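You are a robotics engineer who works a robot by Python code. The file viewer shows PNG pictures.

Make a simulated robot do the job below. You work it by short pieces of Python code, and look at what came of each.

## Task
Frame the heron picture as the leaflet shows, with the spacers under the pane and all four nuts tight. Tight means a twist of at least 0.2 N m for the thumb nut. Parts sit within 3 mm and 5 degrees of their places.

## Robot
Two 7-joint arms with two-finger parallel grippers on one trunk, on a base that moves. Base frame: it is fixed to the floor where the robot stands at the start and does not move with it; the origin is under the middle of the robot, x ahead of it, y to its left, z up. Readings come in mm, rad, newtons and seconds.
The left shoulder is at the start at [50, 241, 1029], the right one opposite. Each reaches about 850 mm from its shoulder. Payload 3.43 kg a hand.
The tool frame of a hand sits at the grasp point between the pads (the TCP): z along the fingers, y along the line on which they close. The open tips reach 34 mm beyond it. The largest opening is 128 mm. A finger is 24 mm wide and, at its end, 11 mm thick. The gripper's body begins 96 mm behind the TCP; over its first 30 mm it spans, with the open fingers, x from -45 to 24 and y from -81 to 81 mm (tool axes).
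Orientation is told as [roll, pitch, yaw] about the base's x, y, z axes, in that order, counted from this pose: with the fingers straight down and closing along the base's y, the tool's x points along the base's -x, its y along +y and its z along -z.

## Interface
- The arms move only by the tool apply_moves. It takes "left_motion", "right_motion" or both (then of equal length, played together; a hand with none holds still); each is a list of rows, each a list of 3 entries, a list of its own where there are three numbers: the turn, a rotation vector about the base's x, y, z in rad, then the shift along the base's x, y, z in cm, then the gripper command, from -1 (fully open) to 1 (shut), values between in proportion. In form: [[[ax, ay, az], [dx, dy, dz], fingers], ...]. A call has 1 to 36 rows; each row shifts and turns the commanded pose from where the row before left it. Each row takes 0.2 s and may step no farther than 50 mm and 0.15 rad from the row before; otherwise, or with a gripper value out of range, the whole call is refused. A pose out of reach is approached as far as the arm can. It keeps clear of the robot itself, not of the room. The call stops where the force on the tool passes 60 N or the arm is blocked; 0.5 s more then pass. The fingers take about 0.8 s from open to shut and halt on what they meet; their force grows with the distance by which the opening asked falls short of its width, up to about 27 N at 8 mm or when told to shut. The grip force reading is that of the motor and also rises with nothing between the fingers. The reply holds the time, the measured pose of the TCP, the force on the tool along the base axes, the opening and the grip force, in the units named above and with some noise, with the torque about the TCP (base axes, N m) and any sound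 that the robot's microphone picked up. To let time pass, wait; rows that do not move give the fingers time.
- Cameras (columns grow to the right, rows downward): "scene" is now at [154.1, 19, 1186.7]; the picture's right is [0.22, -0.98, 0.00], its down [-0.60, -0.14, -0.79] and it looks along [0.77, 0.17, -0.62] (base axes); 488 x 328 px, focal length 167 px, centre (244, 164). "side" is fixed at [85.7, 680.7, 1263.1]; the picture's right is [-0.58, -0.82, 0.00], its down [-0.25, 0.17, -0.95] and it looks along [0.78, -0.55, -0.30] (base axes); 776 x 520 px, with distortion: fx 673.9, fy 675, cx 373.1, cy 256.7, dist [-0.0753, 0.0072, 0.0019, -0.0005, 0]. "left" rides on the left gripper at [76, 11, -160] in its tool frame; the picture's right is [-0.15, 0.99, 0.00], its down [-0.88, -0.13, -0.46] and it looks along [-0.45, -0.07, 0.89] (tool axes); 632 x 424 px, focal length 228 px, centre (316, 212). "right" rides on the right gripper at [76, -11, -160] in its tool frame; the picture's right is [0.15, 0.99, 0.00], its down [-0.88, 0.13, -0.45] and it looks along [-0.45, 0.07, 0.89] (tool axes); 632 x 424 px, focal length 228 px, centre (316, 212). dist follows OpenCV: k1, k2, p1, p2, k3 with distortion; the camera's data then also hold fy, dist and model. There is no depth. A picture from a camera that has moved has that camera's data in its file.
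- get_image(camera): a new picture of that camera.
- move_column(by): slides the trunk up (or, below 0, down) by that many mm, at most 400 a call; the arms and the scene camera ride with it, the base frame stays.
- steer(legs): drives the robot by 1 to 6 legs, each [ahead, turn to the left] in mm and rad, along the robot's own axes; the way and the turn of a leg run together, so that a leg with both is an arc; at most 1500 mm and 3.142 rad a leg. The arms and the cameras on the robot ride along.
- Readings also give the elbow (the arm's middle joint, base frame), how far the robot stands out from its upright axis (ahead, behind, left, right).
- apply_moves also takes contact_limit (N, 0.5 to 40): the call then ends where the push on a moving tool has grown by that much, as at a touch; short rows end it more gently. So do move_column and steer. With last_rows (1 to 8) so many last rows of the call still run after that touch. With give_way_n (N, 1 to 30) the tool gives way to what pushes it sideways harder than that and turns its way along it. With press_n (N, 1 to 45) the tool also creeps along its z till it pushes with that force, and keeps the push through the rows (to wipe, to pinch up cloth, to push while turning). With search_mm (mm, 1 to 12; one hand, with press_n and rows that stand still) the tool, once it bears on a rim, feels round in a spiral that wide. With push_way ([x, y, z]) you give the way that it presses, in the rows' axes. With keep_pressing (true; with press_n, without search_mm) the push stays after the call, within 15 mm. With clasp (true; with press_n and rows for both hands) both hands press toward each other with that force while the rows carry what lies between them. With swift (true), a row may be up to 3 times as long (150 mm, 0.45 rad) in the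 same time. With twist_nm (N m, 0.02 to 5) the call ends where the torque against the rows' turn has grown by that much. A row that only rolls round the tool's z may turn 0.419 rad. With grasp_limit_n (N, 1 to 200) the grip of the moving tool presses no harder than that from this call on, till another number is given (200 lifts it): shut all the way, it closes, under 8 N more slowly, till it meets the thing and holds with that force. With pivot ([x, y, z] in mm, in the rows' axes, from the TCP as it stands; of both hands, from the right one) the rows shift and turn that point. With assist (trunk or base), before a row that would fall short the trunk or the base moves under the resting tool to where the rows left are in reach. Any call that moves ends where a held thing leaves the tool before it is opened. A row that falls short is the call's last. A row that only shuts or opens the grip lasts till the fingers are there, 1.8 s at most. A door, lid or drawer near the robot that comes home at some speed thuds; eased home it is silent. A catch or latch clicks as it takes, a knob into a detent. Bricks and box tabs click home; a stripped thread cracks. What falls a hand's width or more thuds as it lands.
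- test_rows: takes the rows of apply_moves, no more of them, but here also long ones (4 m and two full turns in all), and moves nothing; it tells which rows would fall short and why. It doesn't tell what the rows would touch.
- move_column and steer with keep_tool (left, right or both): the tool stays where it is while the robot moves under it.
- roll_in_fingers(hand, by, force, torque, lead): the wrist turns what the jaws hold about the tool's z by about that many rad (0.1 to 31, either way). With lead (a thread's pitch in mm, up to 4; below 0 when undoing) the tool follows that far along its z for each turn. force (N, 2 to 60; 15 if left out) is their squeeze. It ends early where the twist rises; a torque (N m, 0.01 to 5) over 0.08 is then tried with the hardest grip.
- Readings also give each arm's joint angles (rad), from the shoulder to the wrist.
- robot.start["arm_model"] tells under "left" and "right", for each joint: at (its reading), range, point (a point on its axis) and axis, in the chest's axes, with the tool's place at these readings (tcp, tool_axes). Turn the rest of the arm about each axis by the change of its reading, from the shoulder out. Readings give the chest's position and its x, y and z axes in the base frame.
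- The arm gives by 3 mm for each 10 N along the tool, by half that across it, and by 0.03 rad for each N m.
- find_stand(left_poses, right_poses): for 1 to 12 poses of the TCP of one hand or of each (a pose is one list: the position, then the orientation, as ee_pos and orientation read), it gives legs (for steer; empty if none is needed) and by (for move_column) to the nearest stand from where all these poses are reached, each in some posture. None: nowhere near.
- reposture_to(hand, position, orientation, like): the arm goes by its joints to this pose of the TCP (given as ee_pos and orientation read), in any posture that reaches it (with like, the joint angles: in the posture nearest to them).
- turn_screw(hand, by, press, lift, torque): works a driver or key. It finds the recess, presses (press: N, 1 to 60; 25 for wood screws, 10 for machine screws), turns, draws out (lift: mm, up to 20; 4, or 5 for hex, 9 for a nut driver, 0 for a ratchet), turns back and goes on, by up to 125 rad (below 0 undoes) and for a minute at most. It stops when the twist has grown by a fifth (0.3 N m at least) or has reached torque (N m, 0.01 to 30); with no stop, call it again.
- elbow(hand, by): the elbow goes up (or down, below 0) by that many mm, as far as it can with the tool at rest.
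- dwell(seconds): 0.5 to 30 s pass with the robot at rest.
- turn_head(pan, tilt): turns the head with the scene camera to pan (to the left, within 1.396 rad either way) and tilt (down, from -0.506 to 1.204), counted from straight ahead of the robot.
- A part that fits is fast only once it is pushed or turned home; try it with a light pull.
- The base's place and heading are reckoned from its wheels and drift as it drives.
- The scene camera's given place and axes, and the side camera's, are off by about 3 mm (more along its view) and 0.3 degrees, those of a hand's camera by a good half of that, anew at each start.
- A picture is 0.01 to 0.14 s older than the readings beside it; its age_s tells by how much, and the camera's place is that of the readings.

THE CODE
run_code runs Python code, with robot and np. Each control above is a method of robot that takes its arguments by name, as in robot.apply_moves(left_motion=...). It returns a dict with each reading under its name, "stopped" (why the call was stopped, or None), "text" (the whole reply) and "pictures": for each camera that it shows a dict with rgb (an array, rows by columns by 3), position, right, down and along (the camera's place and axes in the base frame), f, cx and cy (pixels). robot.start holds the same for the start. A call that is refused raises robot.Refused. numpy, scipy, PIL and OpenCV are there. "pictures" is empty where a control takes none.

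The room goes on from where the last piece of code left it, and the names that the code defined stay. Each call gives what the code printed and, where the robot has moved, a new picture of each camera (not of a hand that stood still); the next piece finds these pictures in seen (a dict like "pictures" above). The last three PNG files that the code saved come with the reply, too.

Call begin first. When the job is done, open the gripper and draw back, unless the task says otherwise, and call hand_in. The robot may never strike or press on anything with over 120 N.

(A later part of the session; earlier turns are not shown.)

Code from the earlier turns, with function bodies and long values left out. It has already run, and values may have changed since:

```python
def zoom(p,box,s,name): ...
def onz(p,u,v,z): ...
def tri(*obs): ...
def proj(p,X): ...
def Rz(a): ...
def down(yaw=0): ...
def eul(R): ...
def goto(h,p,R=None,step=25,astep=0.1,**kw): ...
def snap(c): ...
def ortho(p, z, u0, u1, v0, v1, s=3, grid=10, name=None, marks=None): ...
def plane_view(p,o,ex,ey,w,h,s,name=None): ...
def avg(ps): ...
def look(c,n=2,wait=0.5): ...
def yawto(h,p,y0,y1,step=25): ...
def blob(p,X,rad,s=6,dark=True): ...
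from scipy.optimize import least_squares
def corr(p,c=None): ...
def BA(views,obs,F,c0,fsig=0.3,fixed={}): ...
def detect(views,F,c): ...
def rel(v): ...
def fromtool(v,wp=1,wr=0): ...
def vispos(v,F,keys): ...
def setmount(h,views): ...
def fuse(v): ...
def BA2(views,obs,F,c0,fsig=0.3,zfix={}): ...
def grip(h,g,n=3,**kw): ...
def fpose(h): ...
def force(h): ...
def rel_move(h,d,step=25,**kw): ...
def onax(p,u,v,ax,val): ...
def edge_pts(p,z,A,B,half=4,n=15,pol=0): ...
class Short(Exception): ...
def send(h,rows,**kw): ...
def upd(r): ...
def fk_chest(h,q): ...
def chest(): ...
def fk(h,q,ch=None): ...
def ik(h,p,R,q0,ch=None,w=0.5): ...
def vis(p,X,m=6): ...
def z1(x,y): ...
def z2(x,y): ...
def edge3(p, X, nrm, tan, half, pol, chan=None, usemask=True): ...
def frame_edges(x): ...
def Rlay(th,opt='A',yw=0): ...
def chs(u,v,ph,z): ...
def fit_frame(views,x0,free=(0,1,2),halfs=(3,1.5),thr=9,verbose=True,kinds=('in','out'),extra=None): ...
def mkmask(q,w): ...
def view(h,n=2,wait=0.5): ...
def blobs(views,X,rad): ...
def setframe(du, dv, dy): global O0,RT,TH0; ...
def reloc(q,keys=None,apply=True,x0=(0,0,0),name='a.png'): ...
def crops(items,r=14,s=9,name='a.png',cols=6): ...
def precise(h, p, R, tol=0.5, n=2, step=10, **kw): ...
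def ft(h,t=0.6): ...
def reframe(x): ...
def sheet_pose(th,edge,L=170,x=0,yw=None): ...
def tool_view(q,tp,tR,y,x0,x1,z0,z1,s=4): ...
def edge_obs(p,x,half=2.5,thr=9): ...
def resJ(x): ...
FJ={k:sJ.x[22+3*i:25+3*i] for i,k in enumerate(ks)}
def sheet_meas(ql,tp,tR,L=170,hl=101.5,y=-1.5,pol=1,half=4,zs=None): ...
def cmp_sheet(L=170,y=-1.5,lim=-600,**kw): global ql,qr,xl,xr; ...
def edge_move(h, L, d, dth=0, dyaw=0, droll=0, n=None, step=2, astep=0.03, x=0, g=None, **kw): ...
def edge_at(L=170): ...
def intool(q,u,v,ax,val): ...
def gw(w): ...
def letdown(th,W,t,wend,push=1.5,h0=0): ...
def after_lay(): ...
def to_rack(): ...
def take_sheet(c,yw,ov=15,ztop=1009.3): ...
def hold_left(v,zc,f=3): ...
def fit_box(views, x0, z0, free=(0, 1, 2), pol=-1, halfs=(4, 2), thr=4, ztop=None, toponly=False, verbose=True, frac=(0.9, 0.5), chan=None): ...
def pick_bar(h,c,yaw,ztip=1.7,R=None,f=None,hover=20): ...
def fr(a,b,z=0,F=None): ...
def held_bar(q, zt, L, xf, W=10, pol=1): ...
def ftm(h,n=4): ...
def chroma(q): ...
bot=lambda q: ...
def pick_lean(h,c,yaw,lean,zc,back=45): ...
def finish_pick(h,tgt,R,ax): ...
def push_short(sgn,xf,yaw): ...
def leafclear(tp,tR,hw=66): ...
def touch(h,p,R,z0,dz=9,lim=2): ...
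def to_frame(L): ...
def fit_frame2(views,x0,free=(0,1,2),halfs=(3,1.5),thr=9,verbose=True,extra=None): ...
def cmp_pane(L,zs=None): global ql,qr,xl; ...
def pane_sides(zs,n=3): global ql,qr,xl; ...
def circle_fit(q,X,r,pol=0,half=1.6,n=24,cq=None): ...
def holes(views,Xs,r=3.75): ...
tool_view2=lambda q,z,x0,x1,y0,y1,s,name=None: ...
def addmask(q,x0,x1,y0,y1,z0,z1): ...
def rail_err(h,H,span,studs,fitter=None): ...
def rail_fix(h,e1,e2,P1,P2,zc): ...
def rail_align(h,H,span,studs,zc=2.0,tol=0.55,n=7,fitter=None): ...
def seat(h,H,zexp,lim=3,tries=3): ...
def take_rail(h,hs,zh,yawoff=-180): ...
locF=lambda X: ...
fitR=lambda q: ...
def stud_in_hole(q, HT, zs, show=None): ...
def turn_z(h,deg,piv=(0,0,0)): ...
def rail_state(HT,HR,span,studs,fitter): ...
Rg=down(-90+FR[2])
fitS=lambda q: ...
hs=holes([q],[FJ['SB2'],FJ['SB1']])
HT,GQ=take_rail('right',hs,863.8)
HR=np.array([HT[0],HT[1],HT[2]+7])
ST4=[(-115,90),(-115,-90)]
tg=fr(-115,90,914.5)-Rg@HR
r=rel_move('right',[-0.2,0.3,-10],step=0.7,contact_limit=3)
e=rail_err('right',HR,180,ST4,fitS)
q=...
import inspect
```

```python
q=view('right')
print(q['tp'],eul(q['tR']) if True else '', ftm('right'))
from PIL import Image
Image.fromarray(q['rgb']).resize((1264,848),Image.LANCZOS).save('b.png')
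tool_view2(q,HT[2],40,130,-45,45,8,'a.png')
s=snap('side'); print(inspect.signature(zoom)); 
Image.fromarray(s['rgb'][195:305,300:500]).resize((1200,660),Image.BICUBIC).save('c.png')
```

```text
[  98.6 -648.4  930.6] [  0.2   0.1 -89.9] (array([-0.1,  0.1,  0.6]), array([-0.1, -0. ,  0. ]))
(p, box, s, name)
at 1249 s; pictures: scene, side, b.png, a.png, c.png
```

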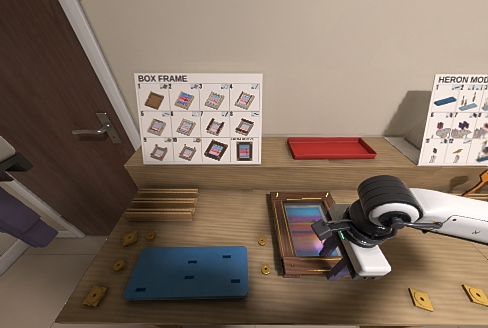

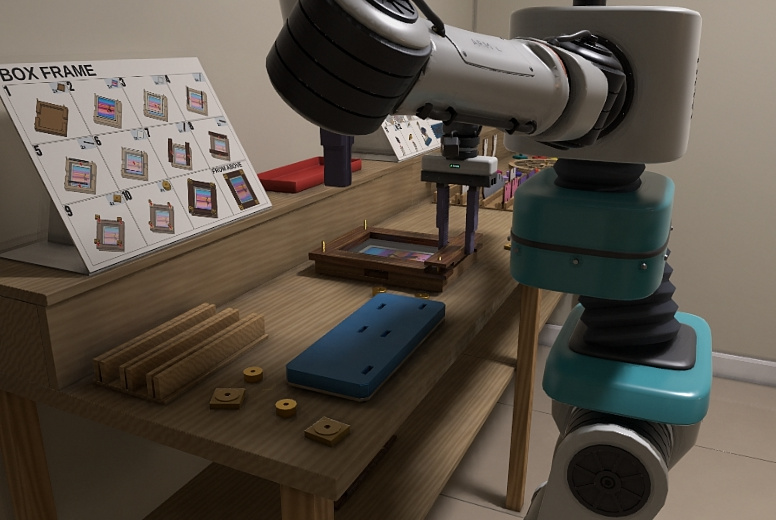

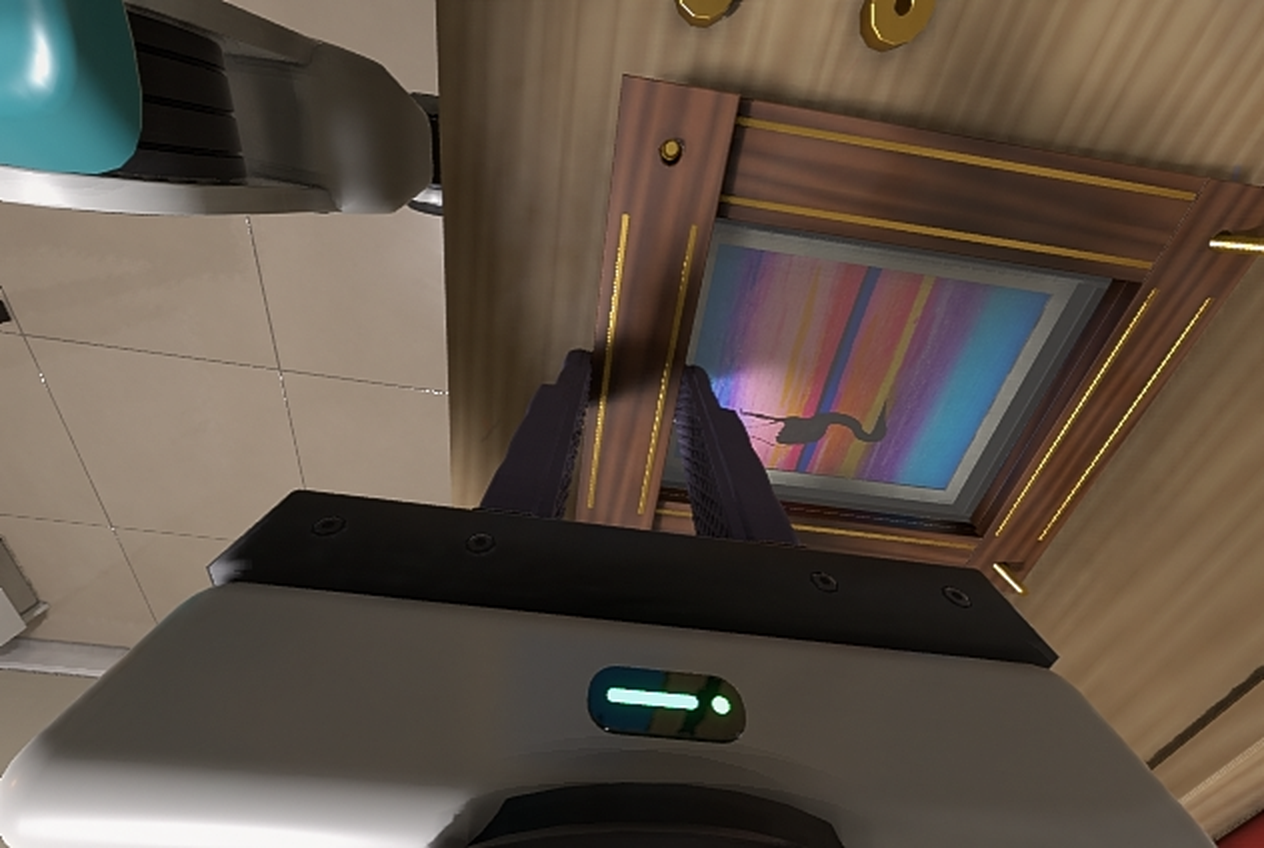

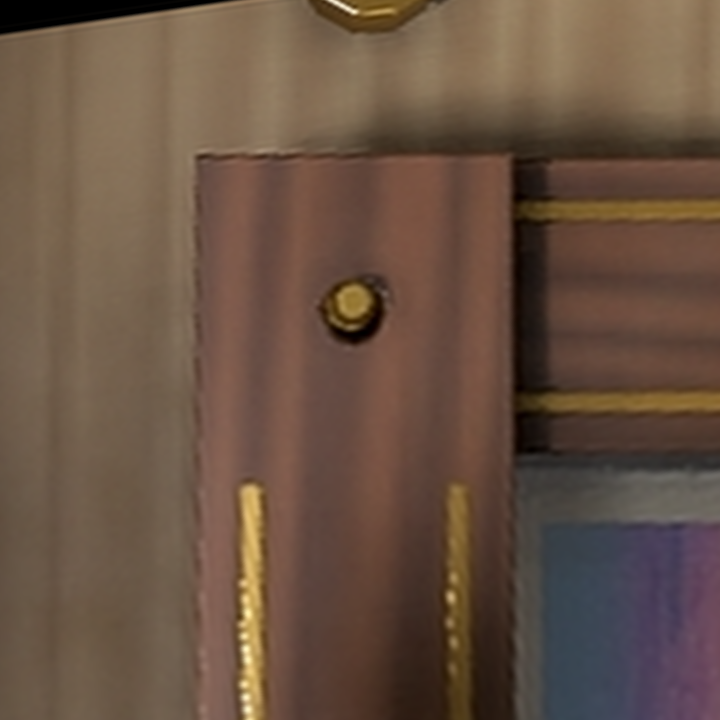

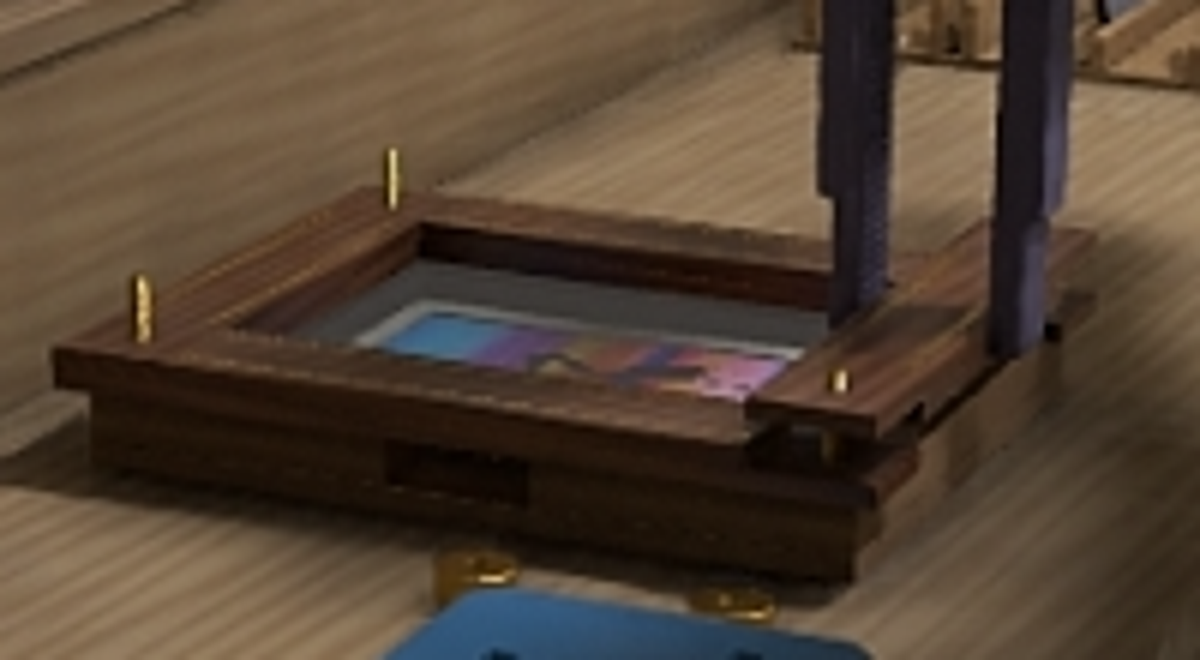

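```python
rel_move('right',[-0.3,0.9,1.5],step=2)
print(fpose('right')[0],ft('right'))
zb=seat('right',HR+[0,0,7],878.3)
print(fpose('right')[0])
q=view('right');tool_view2(q,HT[2],40,130,-45,45,8,'a.png')
s=snap('side')
Image.fromarray(s['rgb'][195:305,300:500]).resize((1200,660),Image.BICUBIC).save('c.png')
```

```text
[  98.5 -647.5  931.3] ([-0.21, -0.34, -0.23], [0.03, 0.04, 0.02], 39.5, 26.4)
underside 886.0 ([-0.43, -0.13, 0.41], [0.05, -0.06, -0.01], 39.5, 26.4)
[  99.  -646.9  923.1]
at 1259 s; pictures: scene, right, side, a.png, c.png
```

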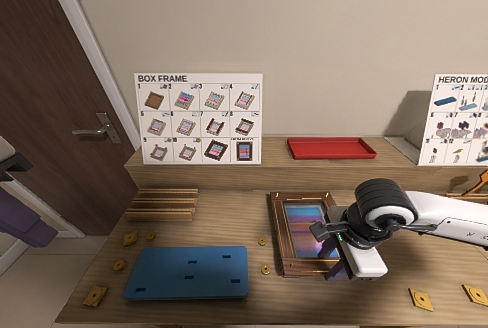

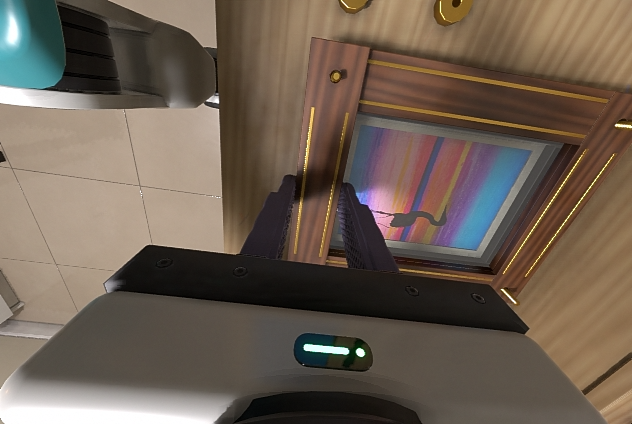

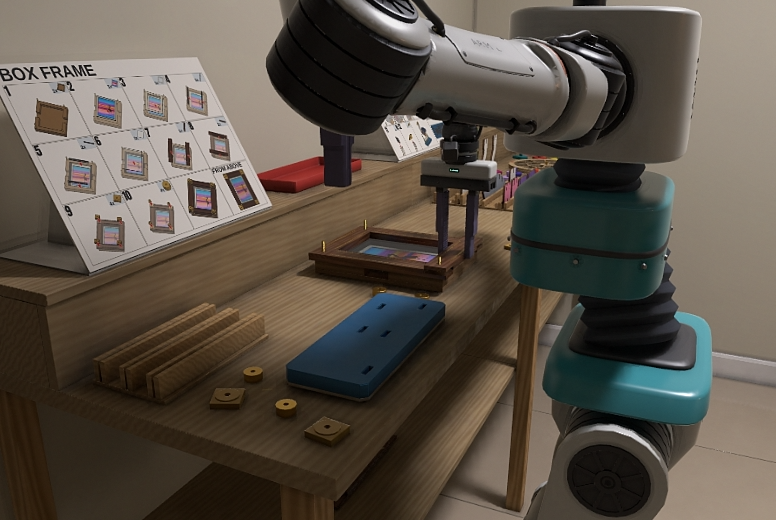

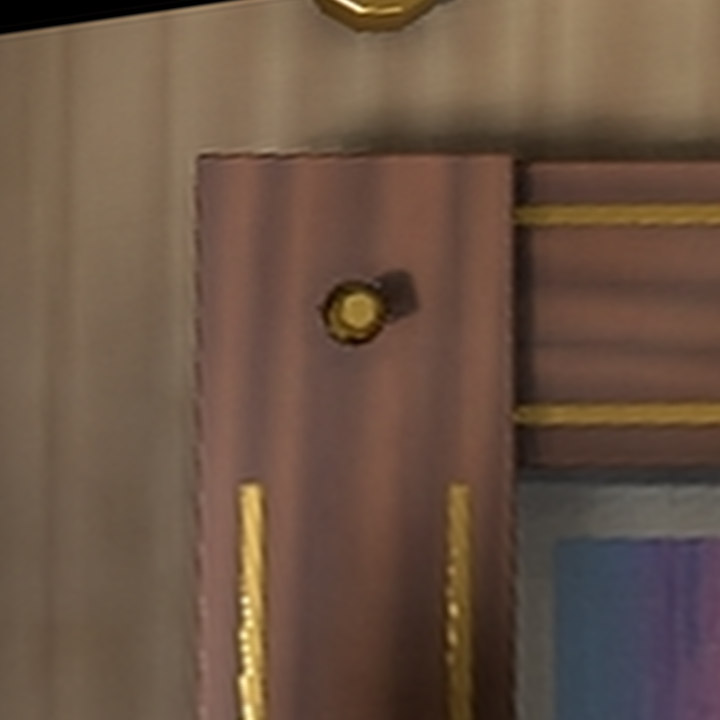

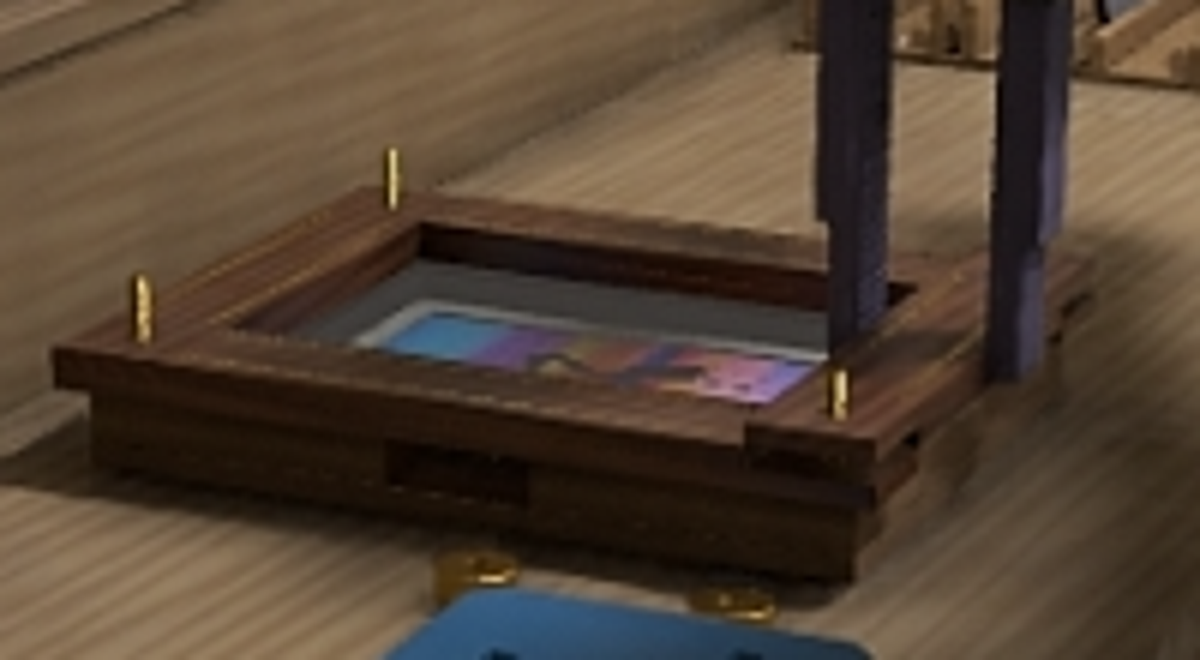

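```python
rel_move('right',[-0.8,-0.3,1.0],step=2)
print(fpose('right')[0],ft('right'))
zb=seat('right',HR+[0,0,7],878.3,tries=2)
print(fpose('right')[0],ftm('right'))
q=view('right');tool_view2(q,HT[2],40,130,-45,45,8,'a.png')
s=snap('side')
Image.fromarray(s['rgb'][195:305,300:500]).resize((1200,660),Image.BICUBIC).save('c.png')
```

```text
[  97.2 -647.6  925.4] ([-0.09, -0.41, -0.4], [-0.03, -0.04, 0.05], 39.5, 26.8)
underside 879.2 ([0.05, 0.35, -0.5], [-0.01, 0.0, 0.02], 39.5, 26.3)
[  98.  -647.6  916.3] (array([-0.1,  0.2, -0. ]), array([-0., -0., -0.]))
at 1268 s; pictures: scene, right, side, a.png, c.png
```

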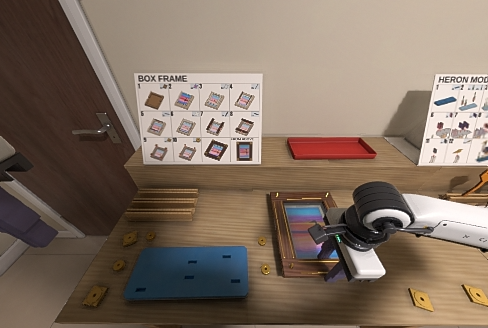

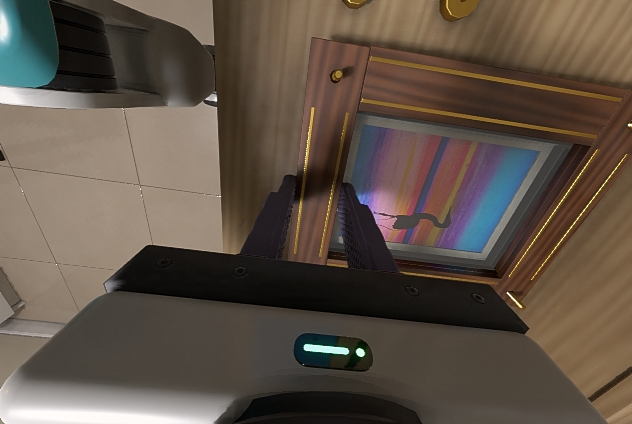

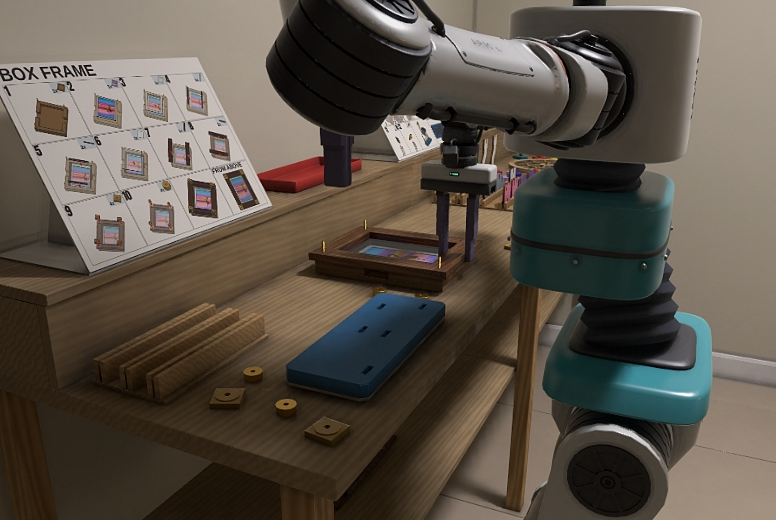

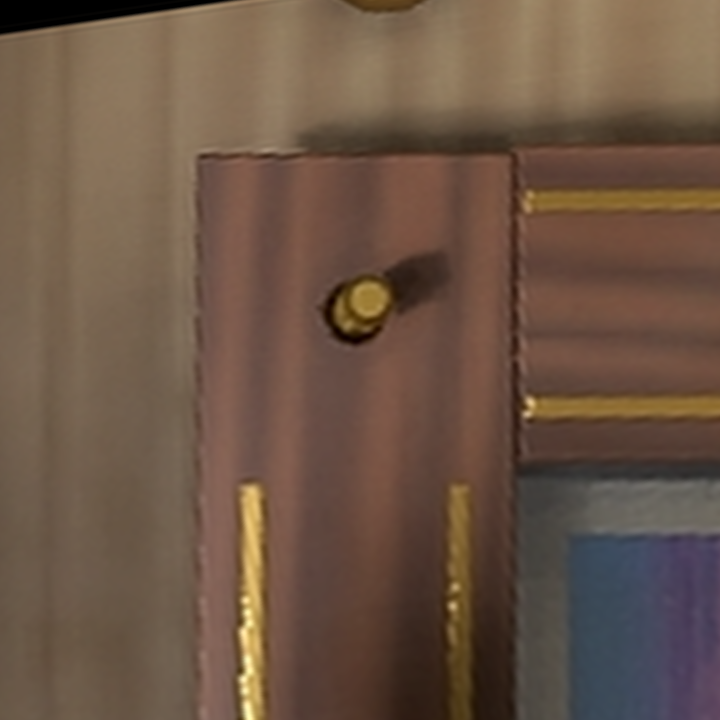

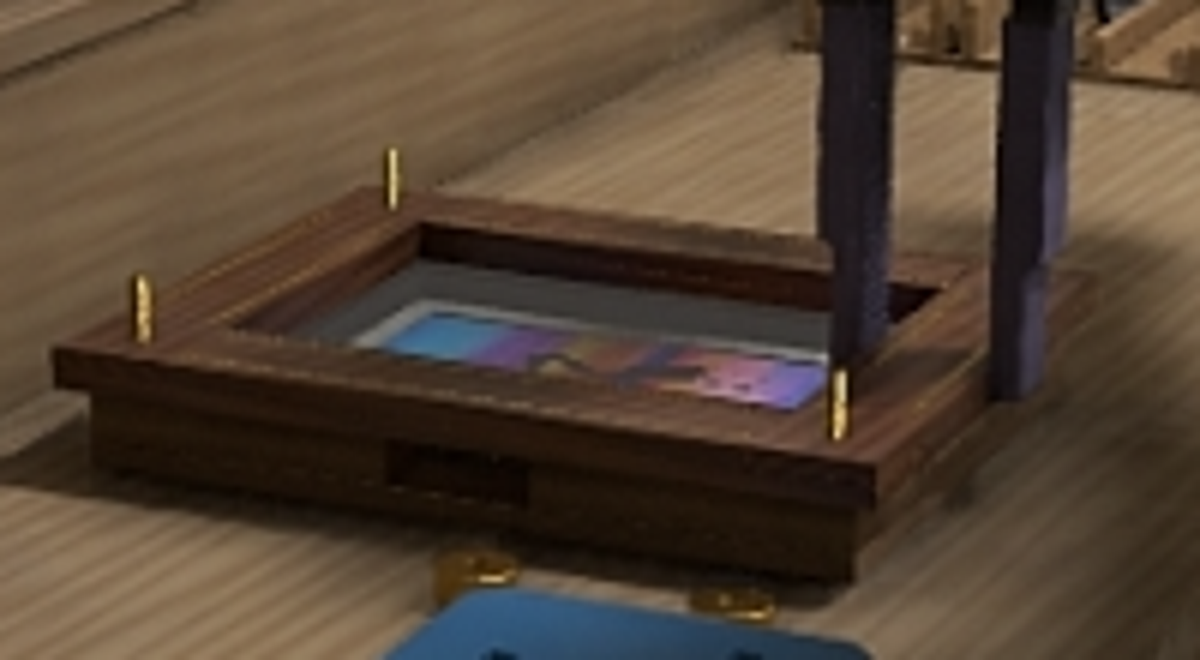

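```python
grip('right',gw(54),3)
rel_move('right',[0,0,60],step=15)
goto('right',[170,-700,1030],down(-90))
q=view('right');Image.fromarray(q['rgb']).resize((1264,848),Image.LANCZOS).save('b.png')
ortho(q,892.3,50,380,-790,-460,3,50,'a.png')
s=snap('side')
Image.fromarray(s['rgb'][195:305,300:500]).resize((1200,660),Image.BICUBIC).save('c.png')
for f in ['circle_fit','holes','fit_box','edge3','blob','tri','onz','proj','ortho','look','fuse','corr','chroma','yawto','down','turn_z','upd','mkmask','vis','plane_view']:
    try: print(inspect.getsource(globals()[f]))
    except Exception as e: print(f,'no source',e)
```

```text
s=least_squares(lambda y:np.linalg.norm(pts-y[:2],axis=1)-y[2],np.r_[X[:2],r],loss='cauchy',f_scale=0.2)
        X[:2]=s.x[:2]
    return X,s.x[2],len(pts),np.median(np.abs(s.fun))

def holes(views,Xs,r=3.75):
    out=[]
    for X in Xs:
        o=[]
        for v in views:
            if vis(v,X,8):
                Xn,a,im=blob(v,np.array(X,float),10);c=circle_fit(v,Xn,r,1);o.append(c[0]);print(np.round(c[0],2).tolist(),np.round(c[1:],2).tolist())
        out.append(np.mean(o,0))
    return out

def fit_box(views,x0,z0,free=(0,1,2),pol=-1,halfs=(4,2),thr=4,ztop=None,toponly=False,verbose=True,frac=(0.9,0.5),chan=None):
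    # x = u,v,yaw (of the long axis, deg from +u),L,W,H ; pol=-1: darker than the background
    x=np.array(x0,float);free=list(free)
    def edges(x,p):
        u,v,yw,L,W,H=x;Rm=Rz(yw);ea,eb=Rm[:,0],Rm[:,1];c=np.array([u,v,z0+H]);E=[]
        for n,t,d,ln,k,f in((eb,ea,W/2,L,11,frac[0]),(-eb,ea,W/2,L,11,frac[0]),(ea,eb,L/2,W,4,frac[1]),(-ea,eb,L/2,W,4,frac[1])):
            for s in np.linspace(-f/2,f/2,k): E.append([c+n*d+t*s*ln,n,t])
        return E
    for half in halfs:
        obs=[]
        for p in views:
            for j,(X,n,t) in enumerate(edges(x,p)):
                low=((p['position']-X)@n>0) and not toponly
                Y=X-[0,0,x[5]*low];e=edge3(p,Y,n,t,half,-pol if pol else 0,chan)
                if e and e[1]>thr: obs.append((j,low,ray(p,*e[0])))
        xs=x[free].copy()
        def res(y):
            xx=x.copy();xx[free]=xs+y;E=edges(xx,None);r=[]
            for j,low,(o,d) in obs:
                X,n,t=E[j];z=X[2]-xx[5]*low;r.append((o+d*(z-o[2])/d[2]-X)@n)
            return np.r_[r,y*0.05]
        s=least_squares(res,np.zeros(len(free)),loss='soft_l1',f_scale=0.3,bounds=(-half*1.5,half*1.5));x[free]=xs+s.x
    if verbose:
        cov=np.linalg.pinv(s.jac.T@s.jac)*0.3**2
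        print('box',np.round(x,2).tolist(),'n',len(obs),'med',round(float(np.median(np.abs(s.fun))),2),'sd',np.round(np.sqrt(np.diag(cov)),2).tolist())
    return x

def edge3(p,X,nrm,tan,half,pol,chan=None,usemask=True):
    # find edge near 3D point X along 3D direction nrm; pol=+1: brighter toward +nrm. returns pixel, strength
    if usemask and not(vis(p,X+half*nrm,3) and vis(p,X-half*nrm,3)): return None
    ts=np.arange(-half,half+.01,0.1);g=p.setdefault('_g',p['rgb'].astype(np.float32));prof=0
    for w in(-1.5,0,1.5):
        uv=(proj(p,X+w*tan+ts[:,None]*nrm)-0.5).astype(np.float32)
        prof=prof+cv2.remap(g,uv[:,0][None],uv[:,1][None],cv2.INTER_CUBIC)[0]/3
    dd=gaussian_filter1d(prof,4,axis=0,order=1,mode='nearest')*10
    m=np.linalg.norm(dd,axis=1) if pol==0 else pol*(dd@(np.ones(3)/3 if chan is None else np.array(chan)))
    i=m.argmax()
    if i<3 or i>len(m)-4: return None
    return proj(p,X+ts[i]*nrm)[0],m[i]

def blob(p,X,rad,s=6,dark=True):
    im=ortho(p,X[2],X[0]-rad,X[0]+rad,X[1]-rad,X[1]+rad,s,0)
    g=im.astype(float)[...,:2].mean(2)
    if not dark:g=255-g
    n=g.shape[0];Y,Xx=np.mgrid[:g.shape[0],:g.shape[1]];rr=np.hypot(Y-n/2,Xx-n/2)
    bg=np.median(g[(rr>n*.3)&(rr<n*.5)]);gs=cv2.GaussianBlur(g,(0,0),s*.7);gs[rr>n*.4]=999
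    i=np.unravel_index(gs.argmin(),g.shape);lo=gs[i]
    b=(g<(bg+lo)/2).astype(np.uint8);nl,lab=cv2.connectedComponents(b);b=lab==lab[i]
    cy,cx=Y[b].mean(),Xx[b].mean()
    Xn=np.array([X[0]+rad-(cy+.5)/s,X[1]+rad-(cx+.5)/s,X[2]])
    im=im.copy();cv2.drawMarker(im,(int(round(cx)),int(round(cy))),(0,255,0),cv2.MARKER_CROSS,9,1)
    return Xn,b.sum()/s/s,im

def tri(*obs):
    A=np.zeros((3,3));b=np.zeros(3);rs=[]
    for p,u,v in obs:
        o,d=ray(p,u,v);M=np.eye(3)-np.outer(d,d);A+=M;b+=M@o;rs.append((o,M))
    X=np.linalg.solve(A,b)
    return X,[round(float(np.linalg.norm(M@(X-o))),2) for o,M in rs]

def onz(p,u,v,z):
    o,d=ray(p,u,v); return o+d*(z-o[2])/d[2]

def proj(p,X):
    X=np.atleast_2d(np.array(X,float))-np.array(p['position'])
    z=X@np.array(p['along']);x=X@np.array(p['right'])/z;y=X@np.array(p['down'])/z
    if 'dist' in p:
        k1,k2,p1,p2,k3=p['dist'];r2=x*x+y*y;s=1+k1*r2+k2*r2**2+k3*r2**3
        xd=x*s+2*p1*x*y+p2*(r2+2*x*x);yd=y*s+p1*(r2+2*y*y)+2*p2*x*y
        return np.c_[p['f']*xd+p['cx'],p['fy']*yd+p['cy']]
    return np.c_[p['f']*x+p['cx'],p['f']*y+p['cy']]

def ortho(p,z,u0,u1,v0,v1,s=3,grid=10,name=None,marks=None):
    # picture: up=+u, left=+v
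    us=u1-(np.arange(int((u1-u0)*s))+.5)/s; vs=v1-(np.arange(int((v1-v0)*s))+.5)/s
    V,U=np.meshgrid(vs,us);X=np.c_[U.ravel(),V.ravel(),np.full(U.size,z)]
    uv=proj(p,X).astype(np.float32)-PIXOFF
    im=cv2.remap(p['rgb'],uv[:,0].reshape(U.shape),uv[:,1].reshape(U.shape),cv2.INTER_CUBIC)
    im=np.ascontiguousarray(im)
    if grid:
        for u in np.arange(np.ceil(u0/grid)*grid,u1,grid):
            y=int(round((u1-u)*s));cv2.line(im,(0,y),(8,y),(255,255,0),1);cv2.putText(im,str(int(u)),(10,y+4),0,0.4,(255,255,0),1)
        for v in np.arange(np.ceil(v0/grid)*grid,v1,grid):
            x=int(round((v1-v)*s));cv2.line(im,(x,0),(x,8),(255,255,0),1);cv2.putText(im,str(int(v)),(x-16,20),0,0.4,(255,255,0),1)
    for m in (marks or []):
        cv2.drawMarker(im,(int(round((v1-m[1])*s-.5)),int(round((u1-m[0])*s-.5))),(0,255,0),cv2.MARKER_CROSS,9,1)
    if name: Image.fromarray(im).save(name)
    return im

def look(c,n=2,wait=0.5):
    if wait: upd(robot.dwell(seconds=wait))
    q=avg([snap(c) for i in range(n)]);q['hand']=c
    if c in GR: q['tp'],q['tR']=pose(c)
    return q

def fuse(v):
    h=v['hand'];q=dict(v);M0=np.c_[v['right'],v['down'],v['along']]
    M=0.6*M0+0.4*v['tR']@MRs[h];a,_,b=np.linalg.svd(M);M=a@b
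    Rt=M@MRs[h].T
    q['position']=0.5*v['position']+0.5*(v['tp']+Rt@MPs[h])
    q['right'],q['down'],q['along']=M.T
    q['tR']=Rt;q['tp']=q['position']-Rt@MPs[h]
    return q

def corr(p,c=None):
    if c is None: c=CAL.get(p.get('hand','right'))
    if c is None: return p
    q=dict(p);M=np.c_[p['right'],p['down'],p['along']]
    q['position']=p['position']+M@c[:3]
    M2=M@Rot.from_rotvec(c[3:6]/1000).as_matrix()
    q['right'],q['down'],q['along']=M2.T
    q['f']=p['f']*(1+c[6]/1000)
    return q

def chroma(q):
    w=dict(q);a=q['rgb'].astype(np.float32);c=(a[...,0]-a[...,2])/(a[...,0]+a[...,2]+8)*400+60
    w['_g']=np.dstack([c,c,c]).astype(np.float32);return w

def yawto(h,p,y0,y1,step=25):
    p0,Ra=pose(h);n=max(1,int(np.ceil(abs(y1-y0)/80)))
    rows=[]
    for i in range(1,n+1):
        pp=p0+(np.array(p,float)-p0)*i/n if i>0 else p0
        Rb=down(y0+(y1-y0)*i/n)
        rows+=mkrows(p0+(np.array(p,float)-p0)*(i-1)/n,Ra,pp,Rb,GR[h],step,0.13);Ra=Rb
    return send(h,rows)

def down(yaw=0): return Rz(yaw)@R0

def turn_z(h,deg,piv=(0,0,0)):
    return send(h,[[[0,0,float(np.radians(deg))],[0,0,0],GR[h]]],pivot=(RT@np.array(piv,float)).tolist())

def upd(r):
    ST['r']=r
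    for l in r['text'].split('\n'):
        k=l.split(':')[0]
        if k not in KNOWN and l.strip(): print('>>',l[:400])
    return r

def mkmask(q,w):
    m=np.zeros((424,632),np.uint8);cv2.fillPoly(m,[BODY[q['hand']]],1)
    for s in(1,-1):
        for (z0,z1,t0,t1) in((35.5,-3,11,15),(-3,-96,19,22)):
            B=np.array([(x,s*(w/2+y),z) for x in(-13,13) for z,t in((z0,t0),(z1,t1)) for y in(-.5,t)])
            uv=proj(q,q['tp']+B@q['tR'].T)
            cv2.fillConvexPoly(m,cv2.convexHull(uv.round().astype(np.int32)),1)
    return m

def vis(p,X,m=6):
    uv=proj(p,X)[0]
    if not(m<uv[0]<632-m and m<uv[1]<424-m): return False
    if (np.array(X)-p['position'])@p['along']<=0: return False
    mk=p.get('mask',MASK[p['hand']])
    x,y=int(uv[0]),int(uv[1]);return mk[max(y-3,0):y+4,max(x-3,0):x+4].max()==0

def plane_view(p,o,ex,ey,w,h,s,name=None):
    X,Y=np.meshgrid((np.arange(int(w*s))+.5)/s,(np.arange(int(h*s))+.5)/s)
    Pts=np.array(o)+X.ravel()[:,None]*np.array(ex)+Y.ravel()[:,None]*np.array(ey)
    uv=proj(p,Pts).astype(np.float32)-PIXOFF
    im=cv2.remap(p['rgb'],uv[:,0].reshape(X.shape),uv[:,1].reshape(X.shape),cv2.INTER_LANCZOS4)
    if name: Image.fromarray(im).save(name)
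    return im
at 1273 s; pictures: scene, right, side, b.png, a.png, c.png
```

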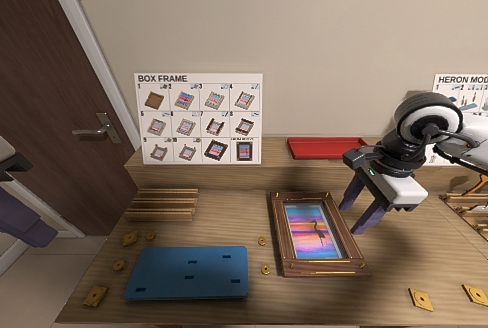

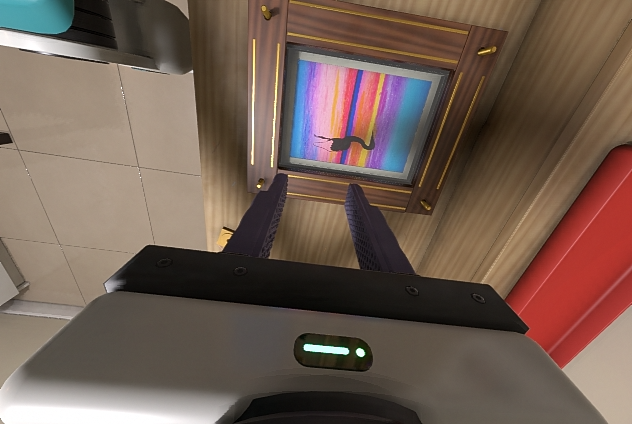

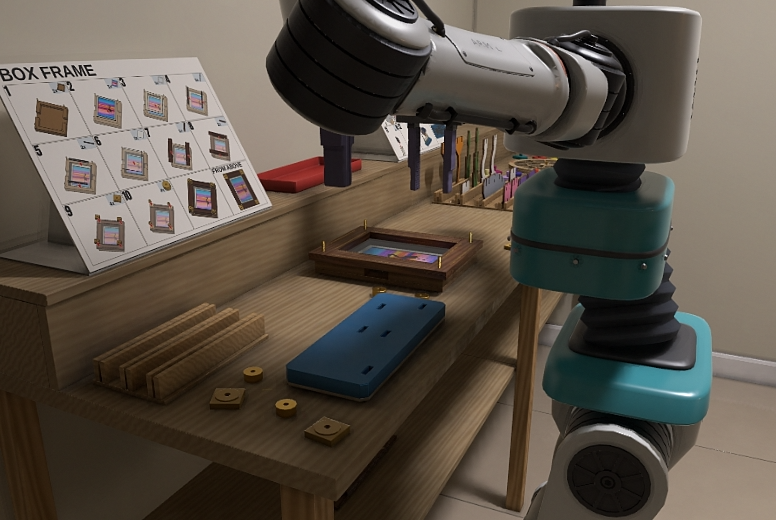

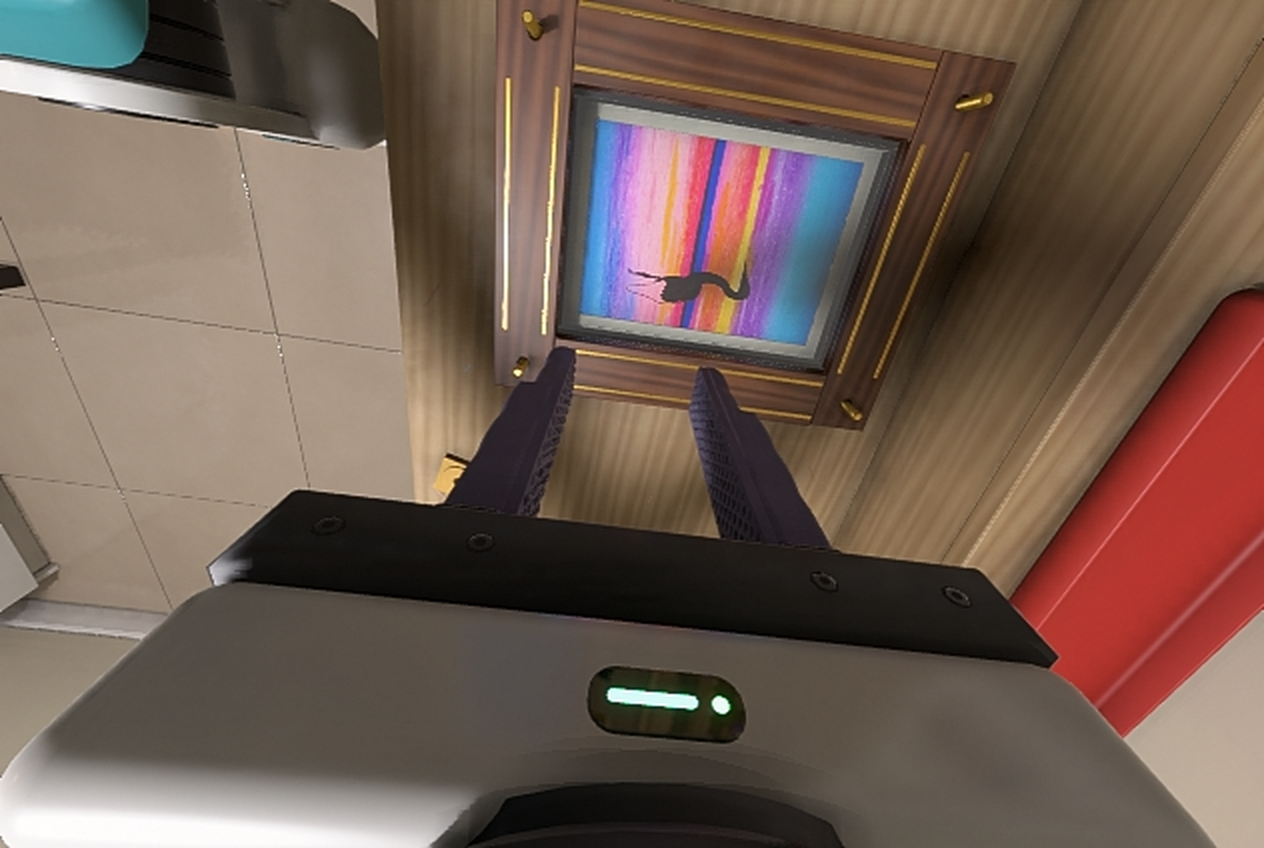

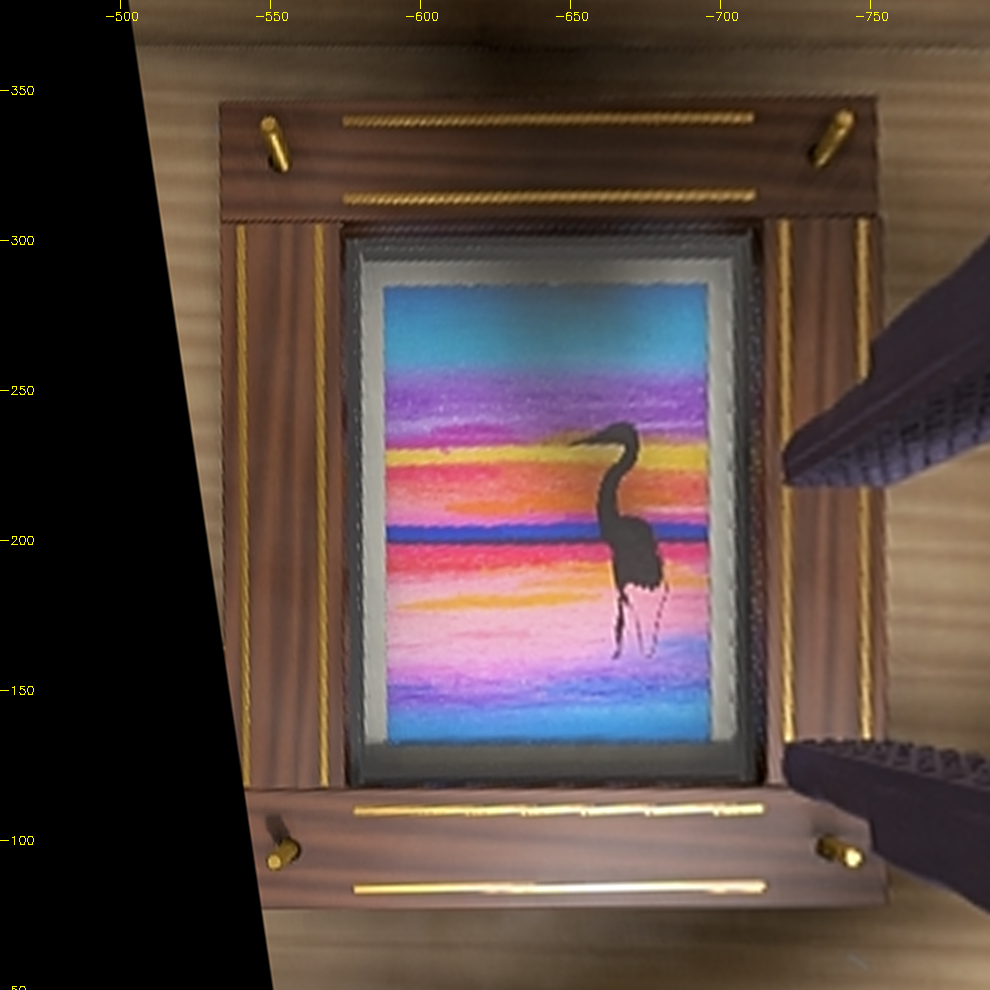

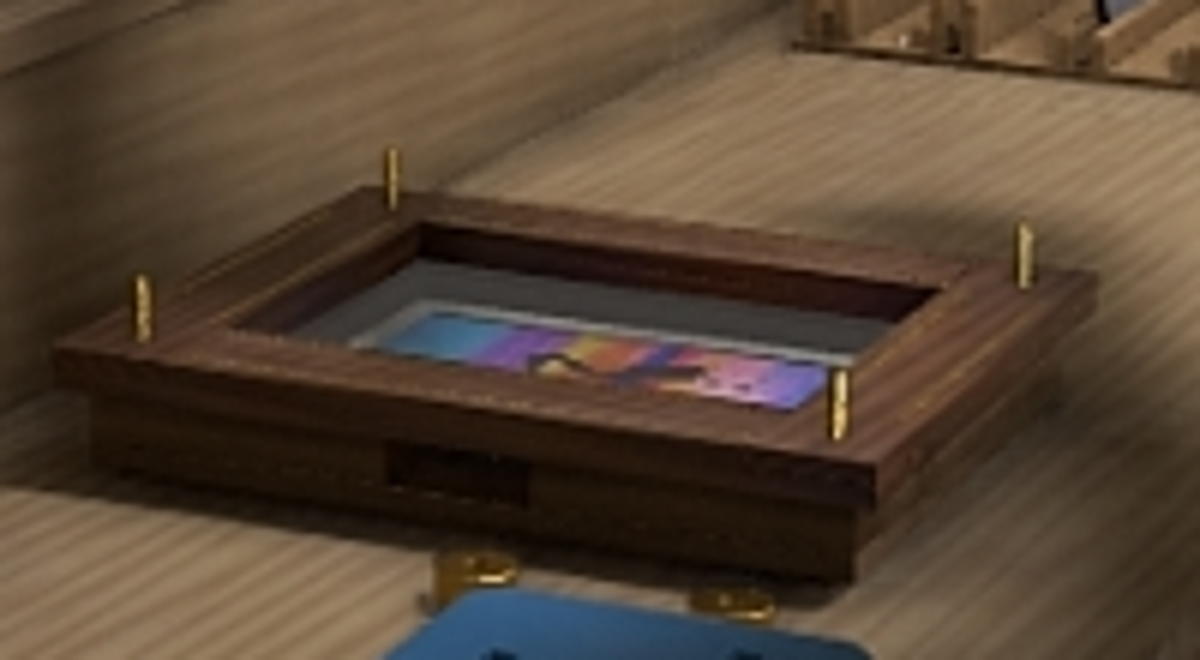

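```python
grip('right',gw(70),2)
goto('right',[60,-900,1030],down(-90))
goto('right',[55,-915,940],down(-90))
q1=view('right')
a=ortho(q1,857,0,80,-910,-830,8,10)
goto('right',[60,-1030,960],down(-90))
q2=view('right')
b=ortho(q2,857,5,85,-1055,-975,8,10)
Image.fromarray(np.hstack([a,b])).save('a.png')
Image.fromarray(np.hstack([q1['rgb'],q2['rgb']])).save('b.png')
```

```text
at 1280 s; pictures: scene, right, side, a.png, b.png
```

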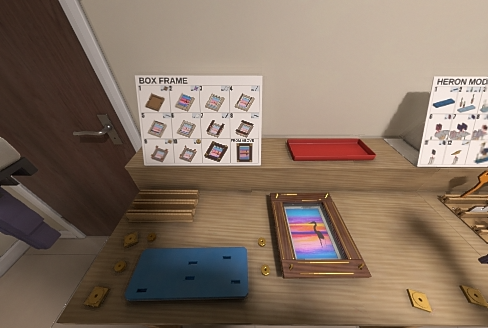

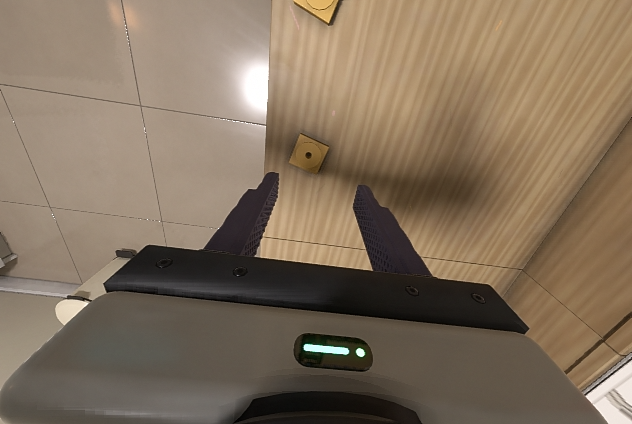

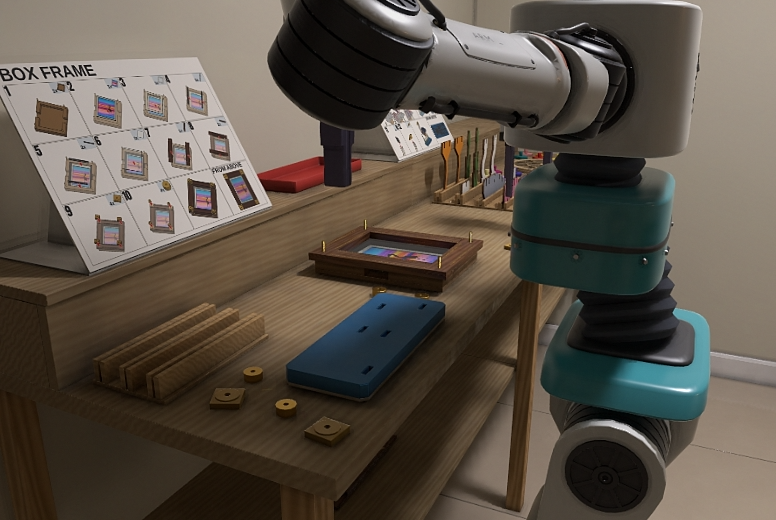

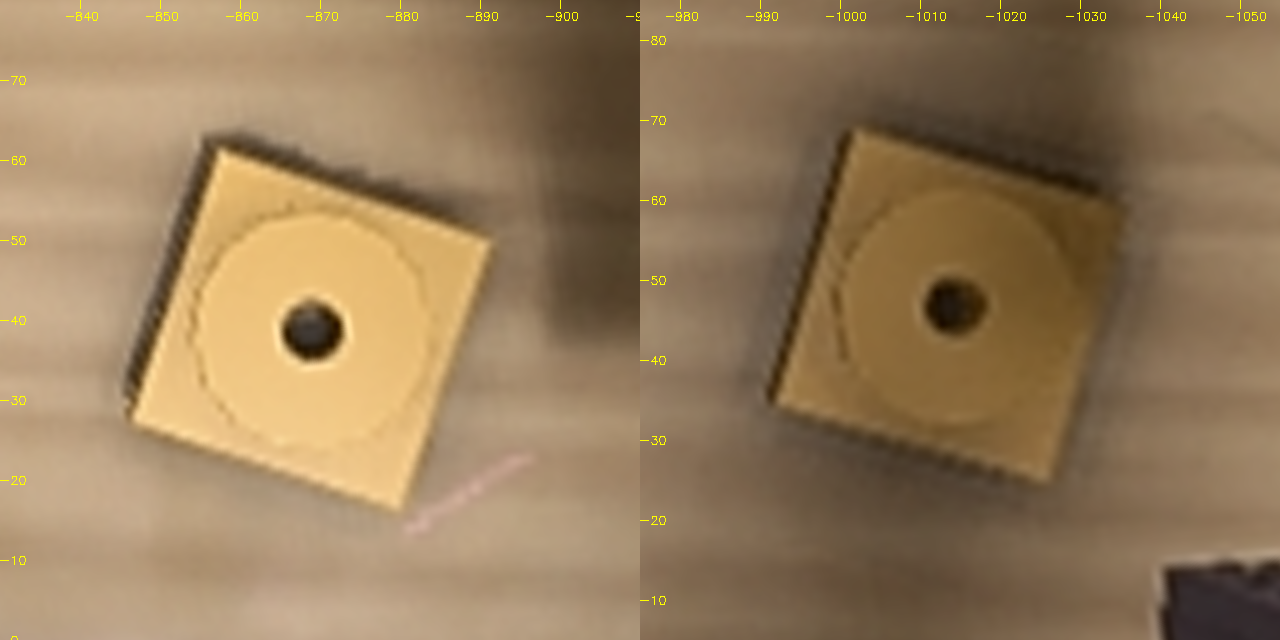

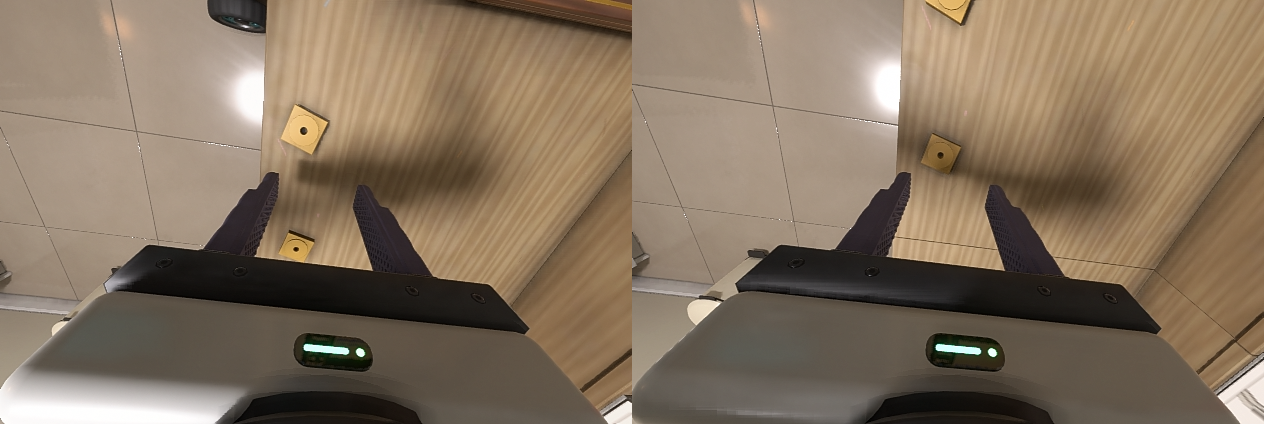

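```python
def fit_plate(q,x0,z=857.8,L=36,halfs=(3,1.5)):
    x=np.array(list(x0[:3])+[L],float)
    for half in halfs:
        pts=[]
        for k in range(4):
            Rm=Rz(x[2]+90*k);n,t=Rm[:,0],Rm[:,1]
            for s in np.linspace(-13,13,7):
                e=edge3(q,np.array([x[0],x[1],z])+n*x[3]/2+t*s,n,t,half,-1,[1,0,-1])
                if e and e[1]>4: pts.append((k,onz(q,*e[0],z)[:2]))
        s=least_squares(lambda y:np.r_[[(P-y[:2])@Rz(y[2]+90*k)[:2,0]-y[3]/2 for k,P in pts],(y[3]-L)*0.3],x,loss='soft_l1',f_scale=0.2);x=s.x
    print('plate',np.round(x,2).tolist(),len(pts),round(float(np.median(np.abs(s.fun))),2));return x
P1=fit_plate(q1,[38.7,-869,-18]);P2=fit_plate(q2,[46.9,-1014,-16])
print(circle_fit(q1,[38.7,-869,859.7],3.8,1),circle_fit(q2,[46.9,-1014,859.7],3.8,1))
print(tri((q1,*proj(q1,circle_fit(q1,[46.9,-1014,859.7],3.8,1)[0])[0]),(q2,*proj(q2,circle_fit(q2,[46.9,-1014,859.7],3.8,1)[0])[0])))
ims=[];SQ={}
goto('right',[100,-900,1000],down(-89.55))
for nm,(a_,b_) in dict(NR=(-115,-90),FR=(115,-90),FL=(115,90),NL=(-115,90)).items():
    S=fr(a_,b_,912)
    goto('right',[S[0],S[1]-45,975],down(-89.55))
    goto('right',[S[0],S[1]-45,950],down(-89.55),step=12)
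    q=view('right');SQ[nm]=q
    ims.append(ortho(q,912,S[0]-12,S[0]+12,S[1]-12,S[1]+12,14,0,marks=[S]));print(nm,S)
    rel_move('right',[0,0,25])
Image.fromarray(np.hstack(ims)).save('a.png')
```

```text
plate [38.62, -868.64, -18.26, 36.23] 28 0.02
plate [46.78, -1013.63, -16.03, 35.96] 28 0.1
(array([  38.7, -868.7,  859.7]), np.float64(3.6958473412363717), 24, np.float64(0.08873881647700133)) (array([   46.7, -1013.8,   859.7]), np.float64(3.6170169215883385), 24, np.float64(0.07448156744988288))
(array([   46.8, -1013.7,   859.8]), [0.07, 0.07])
NR [  98.3 -736.4  912. ]
FR [ 328.3 -734.6  912. ]
FL [ 326.9 -554.6  912. ]
NL [  96.9 -556.4  912. ]
at 1298 s; pictures: scene, right, side, a.png
```

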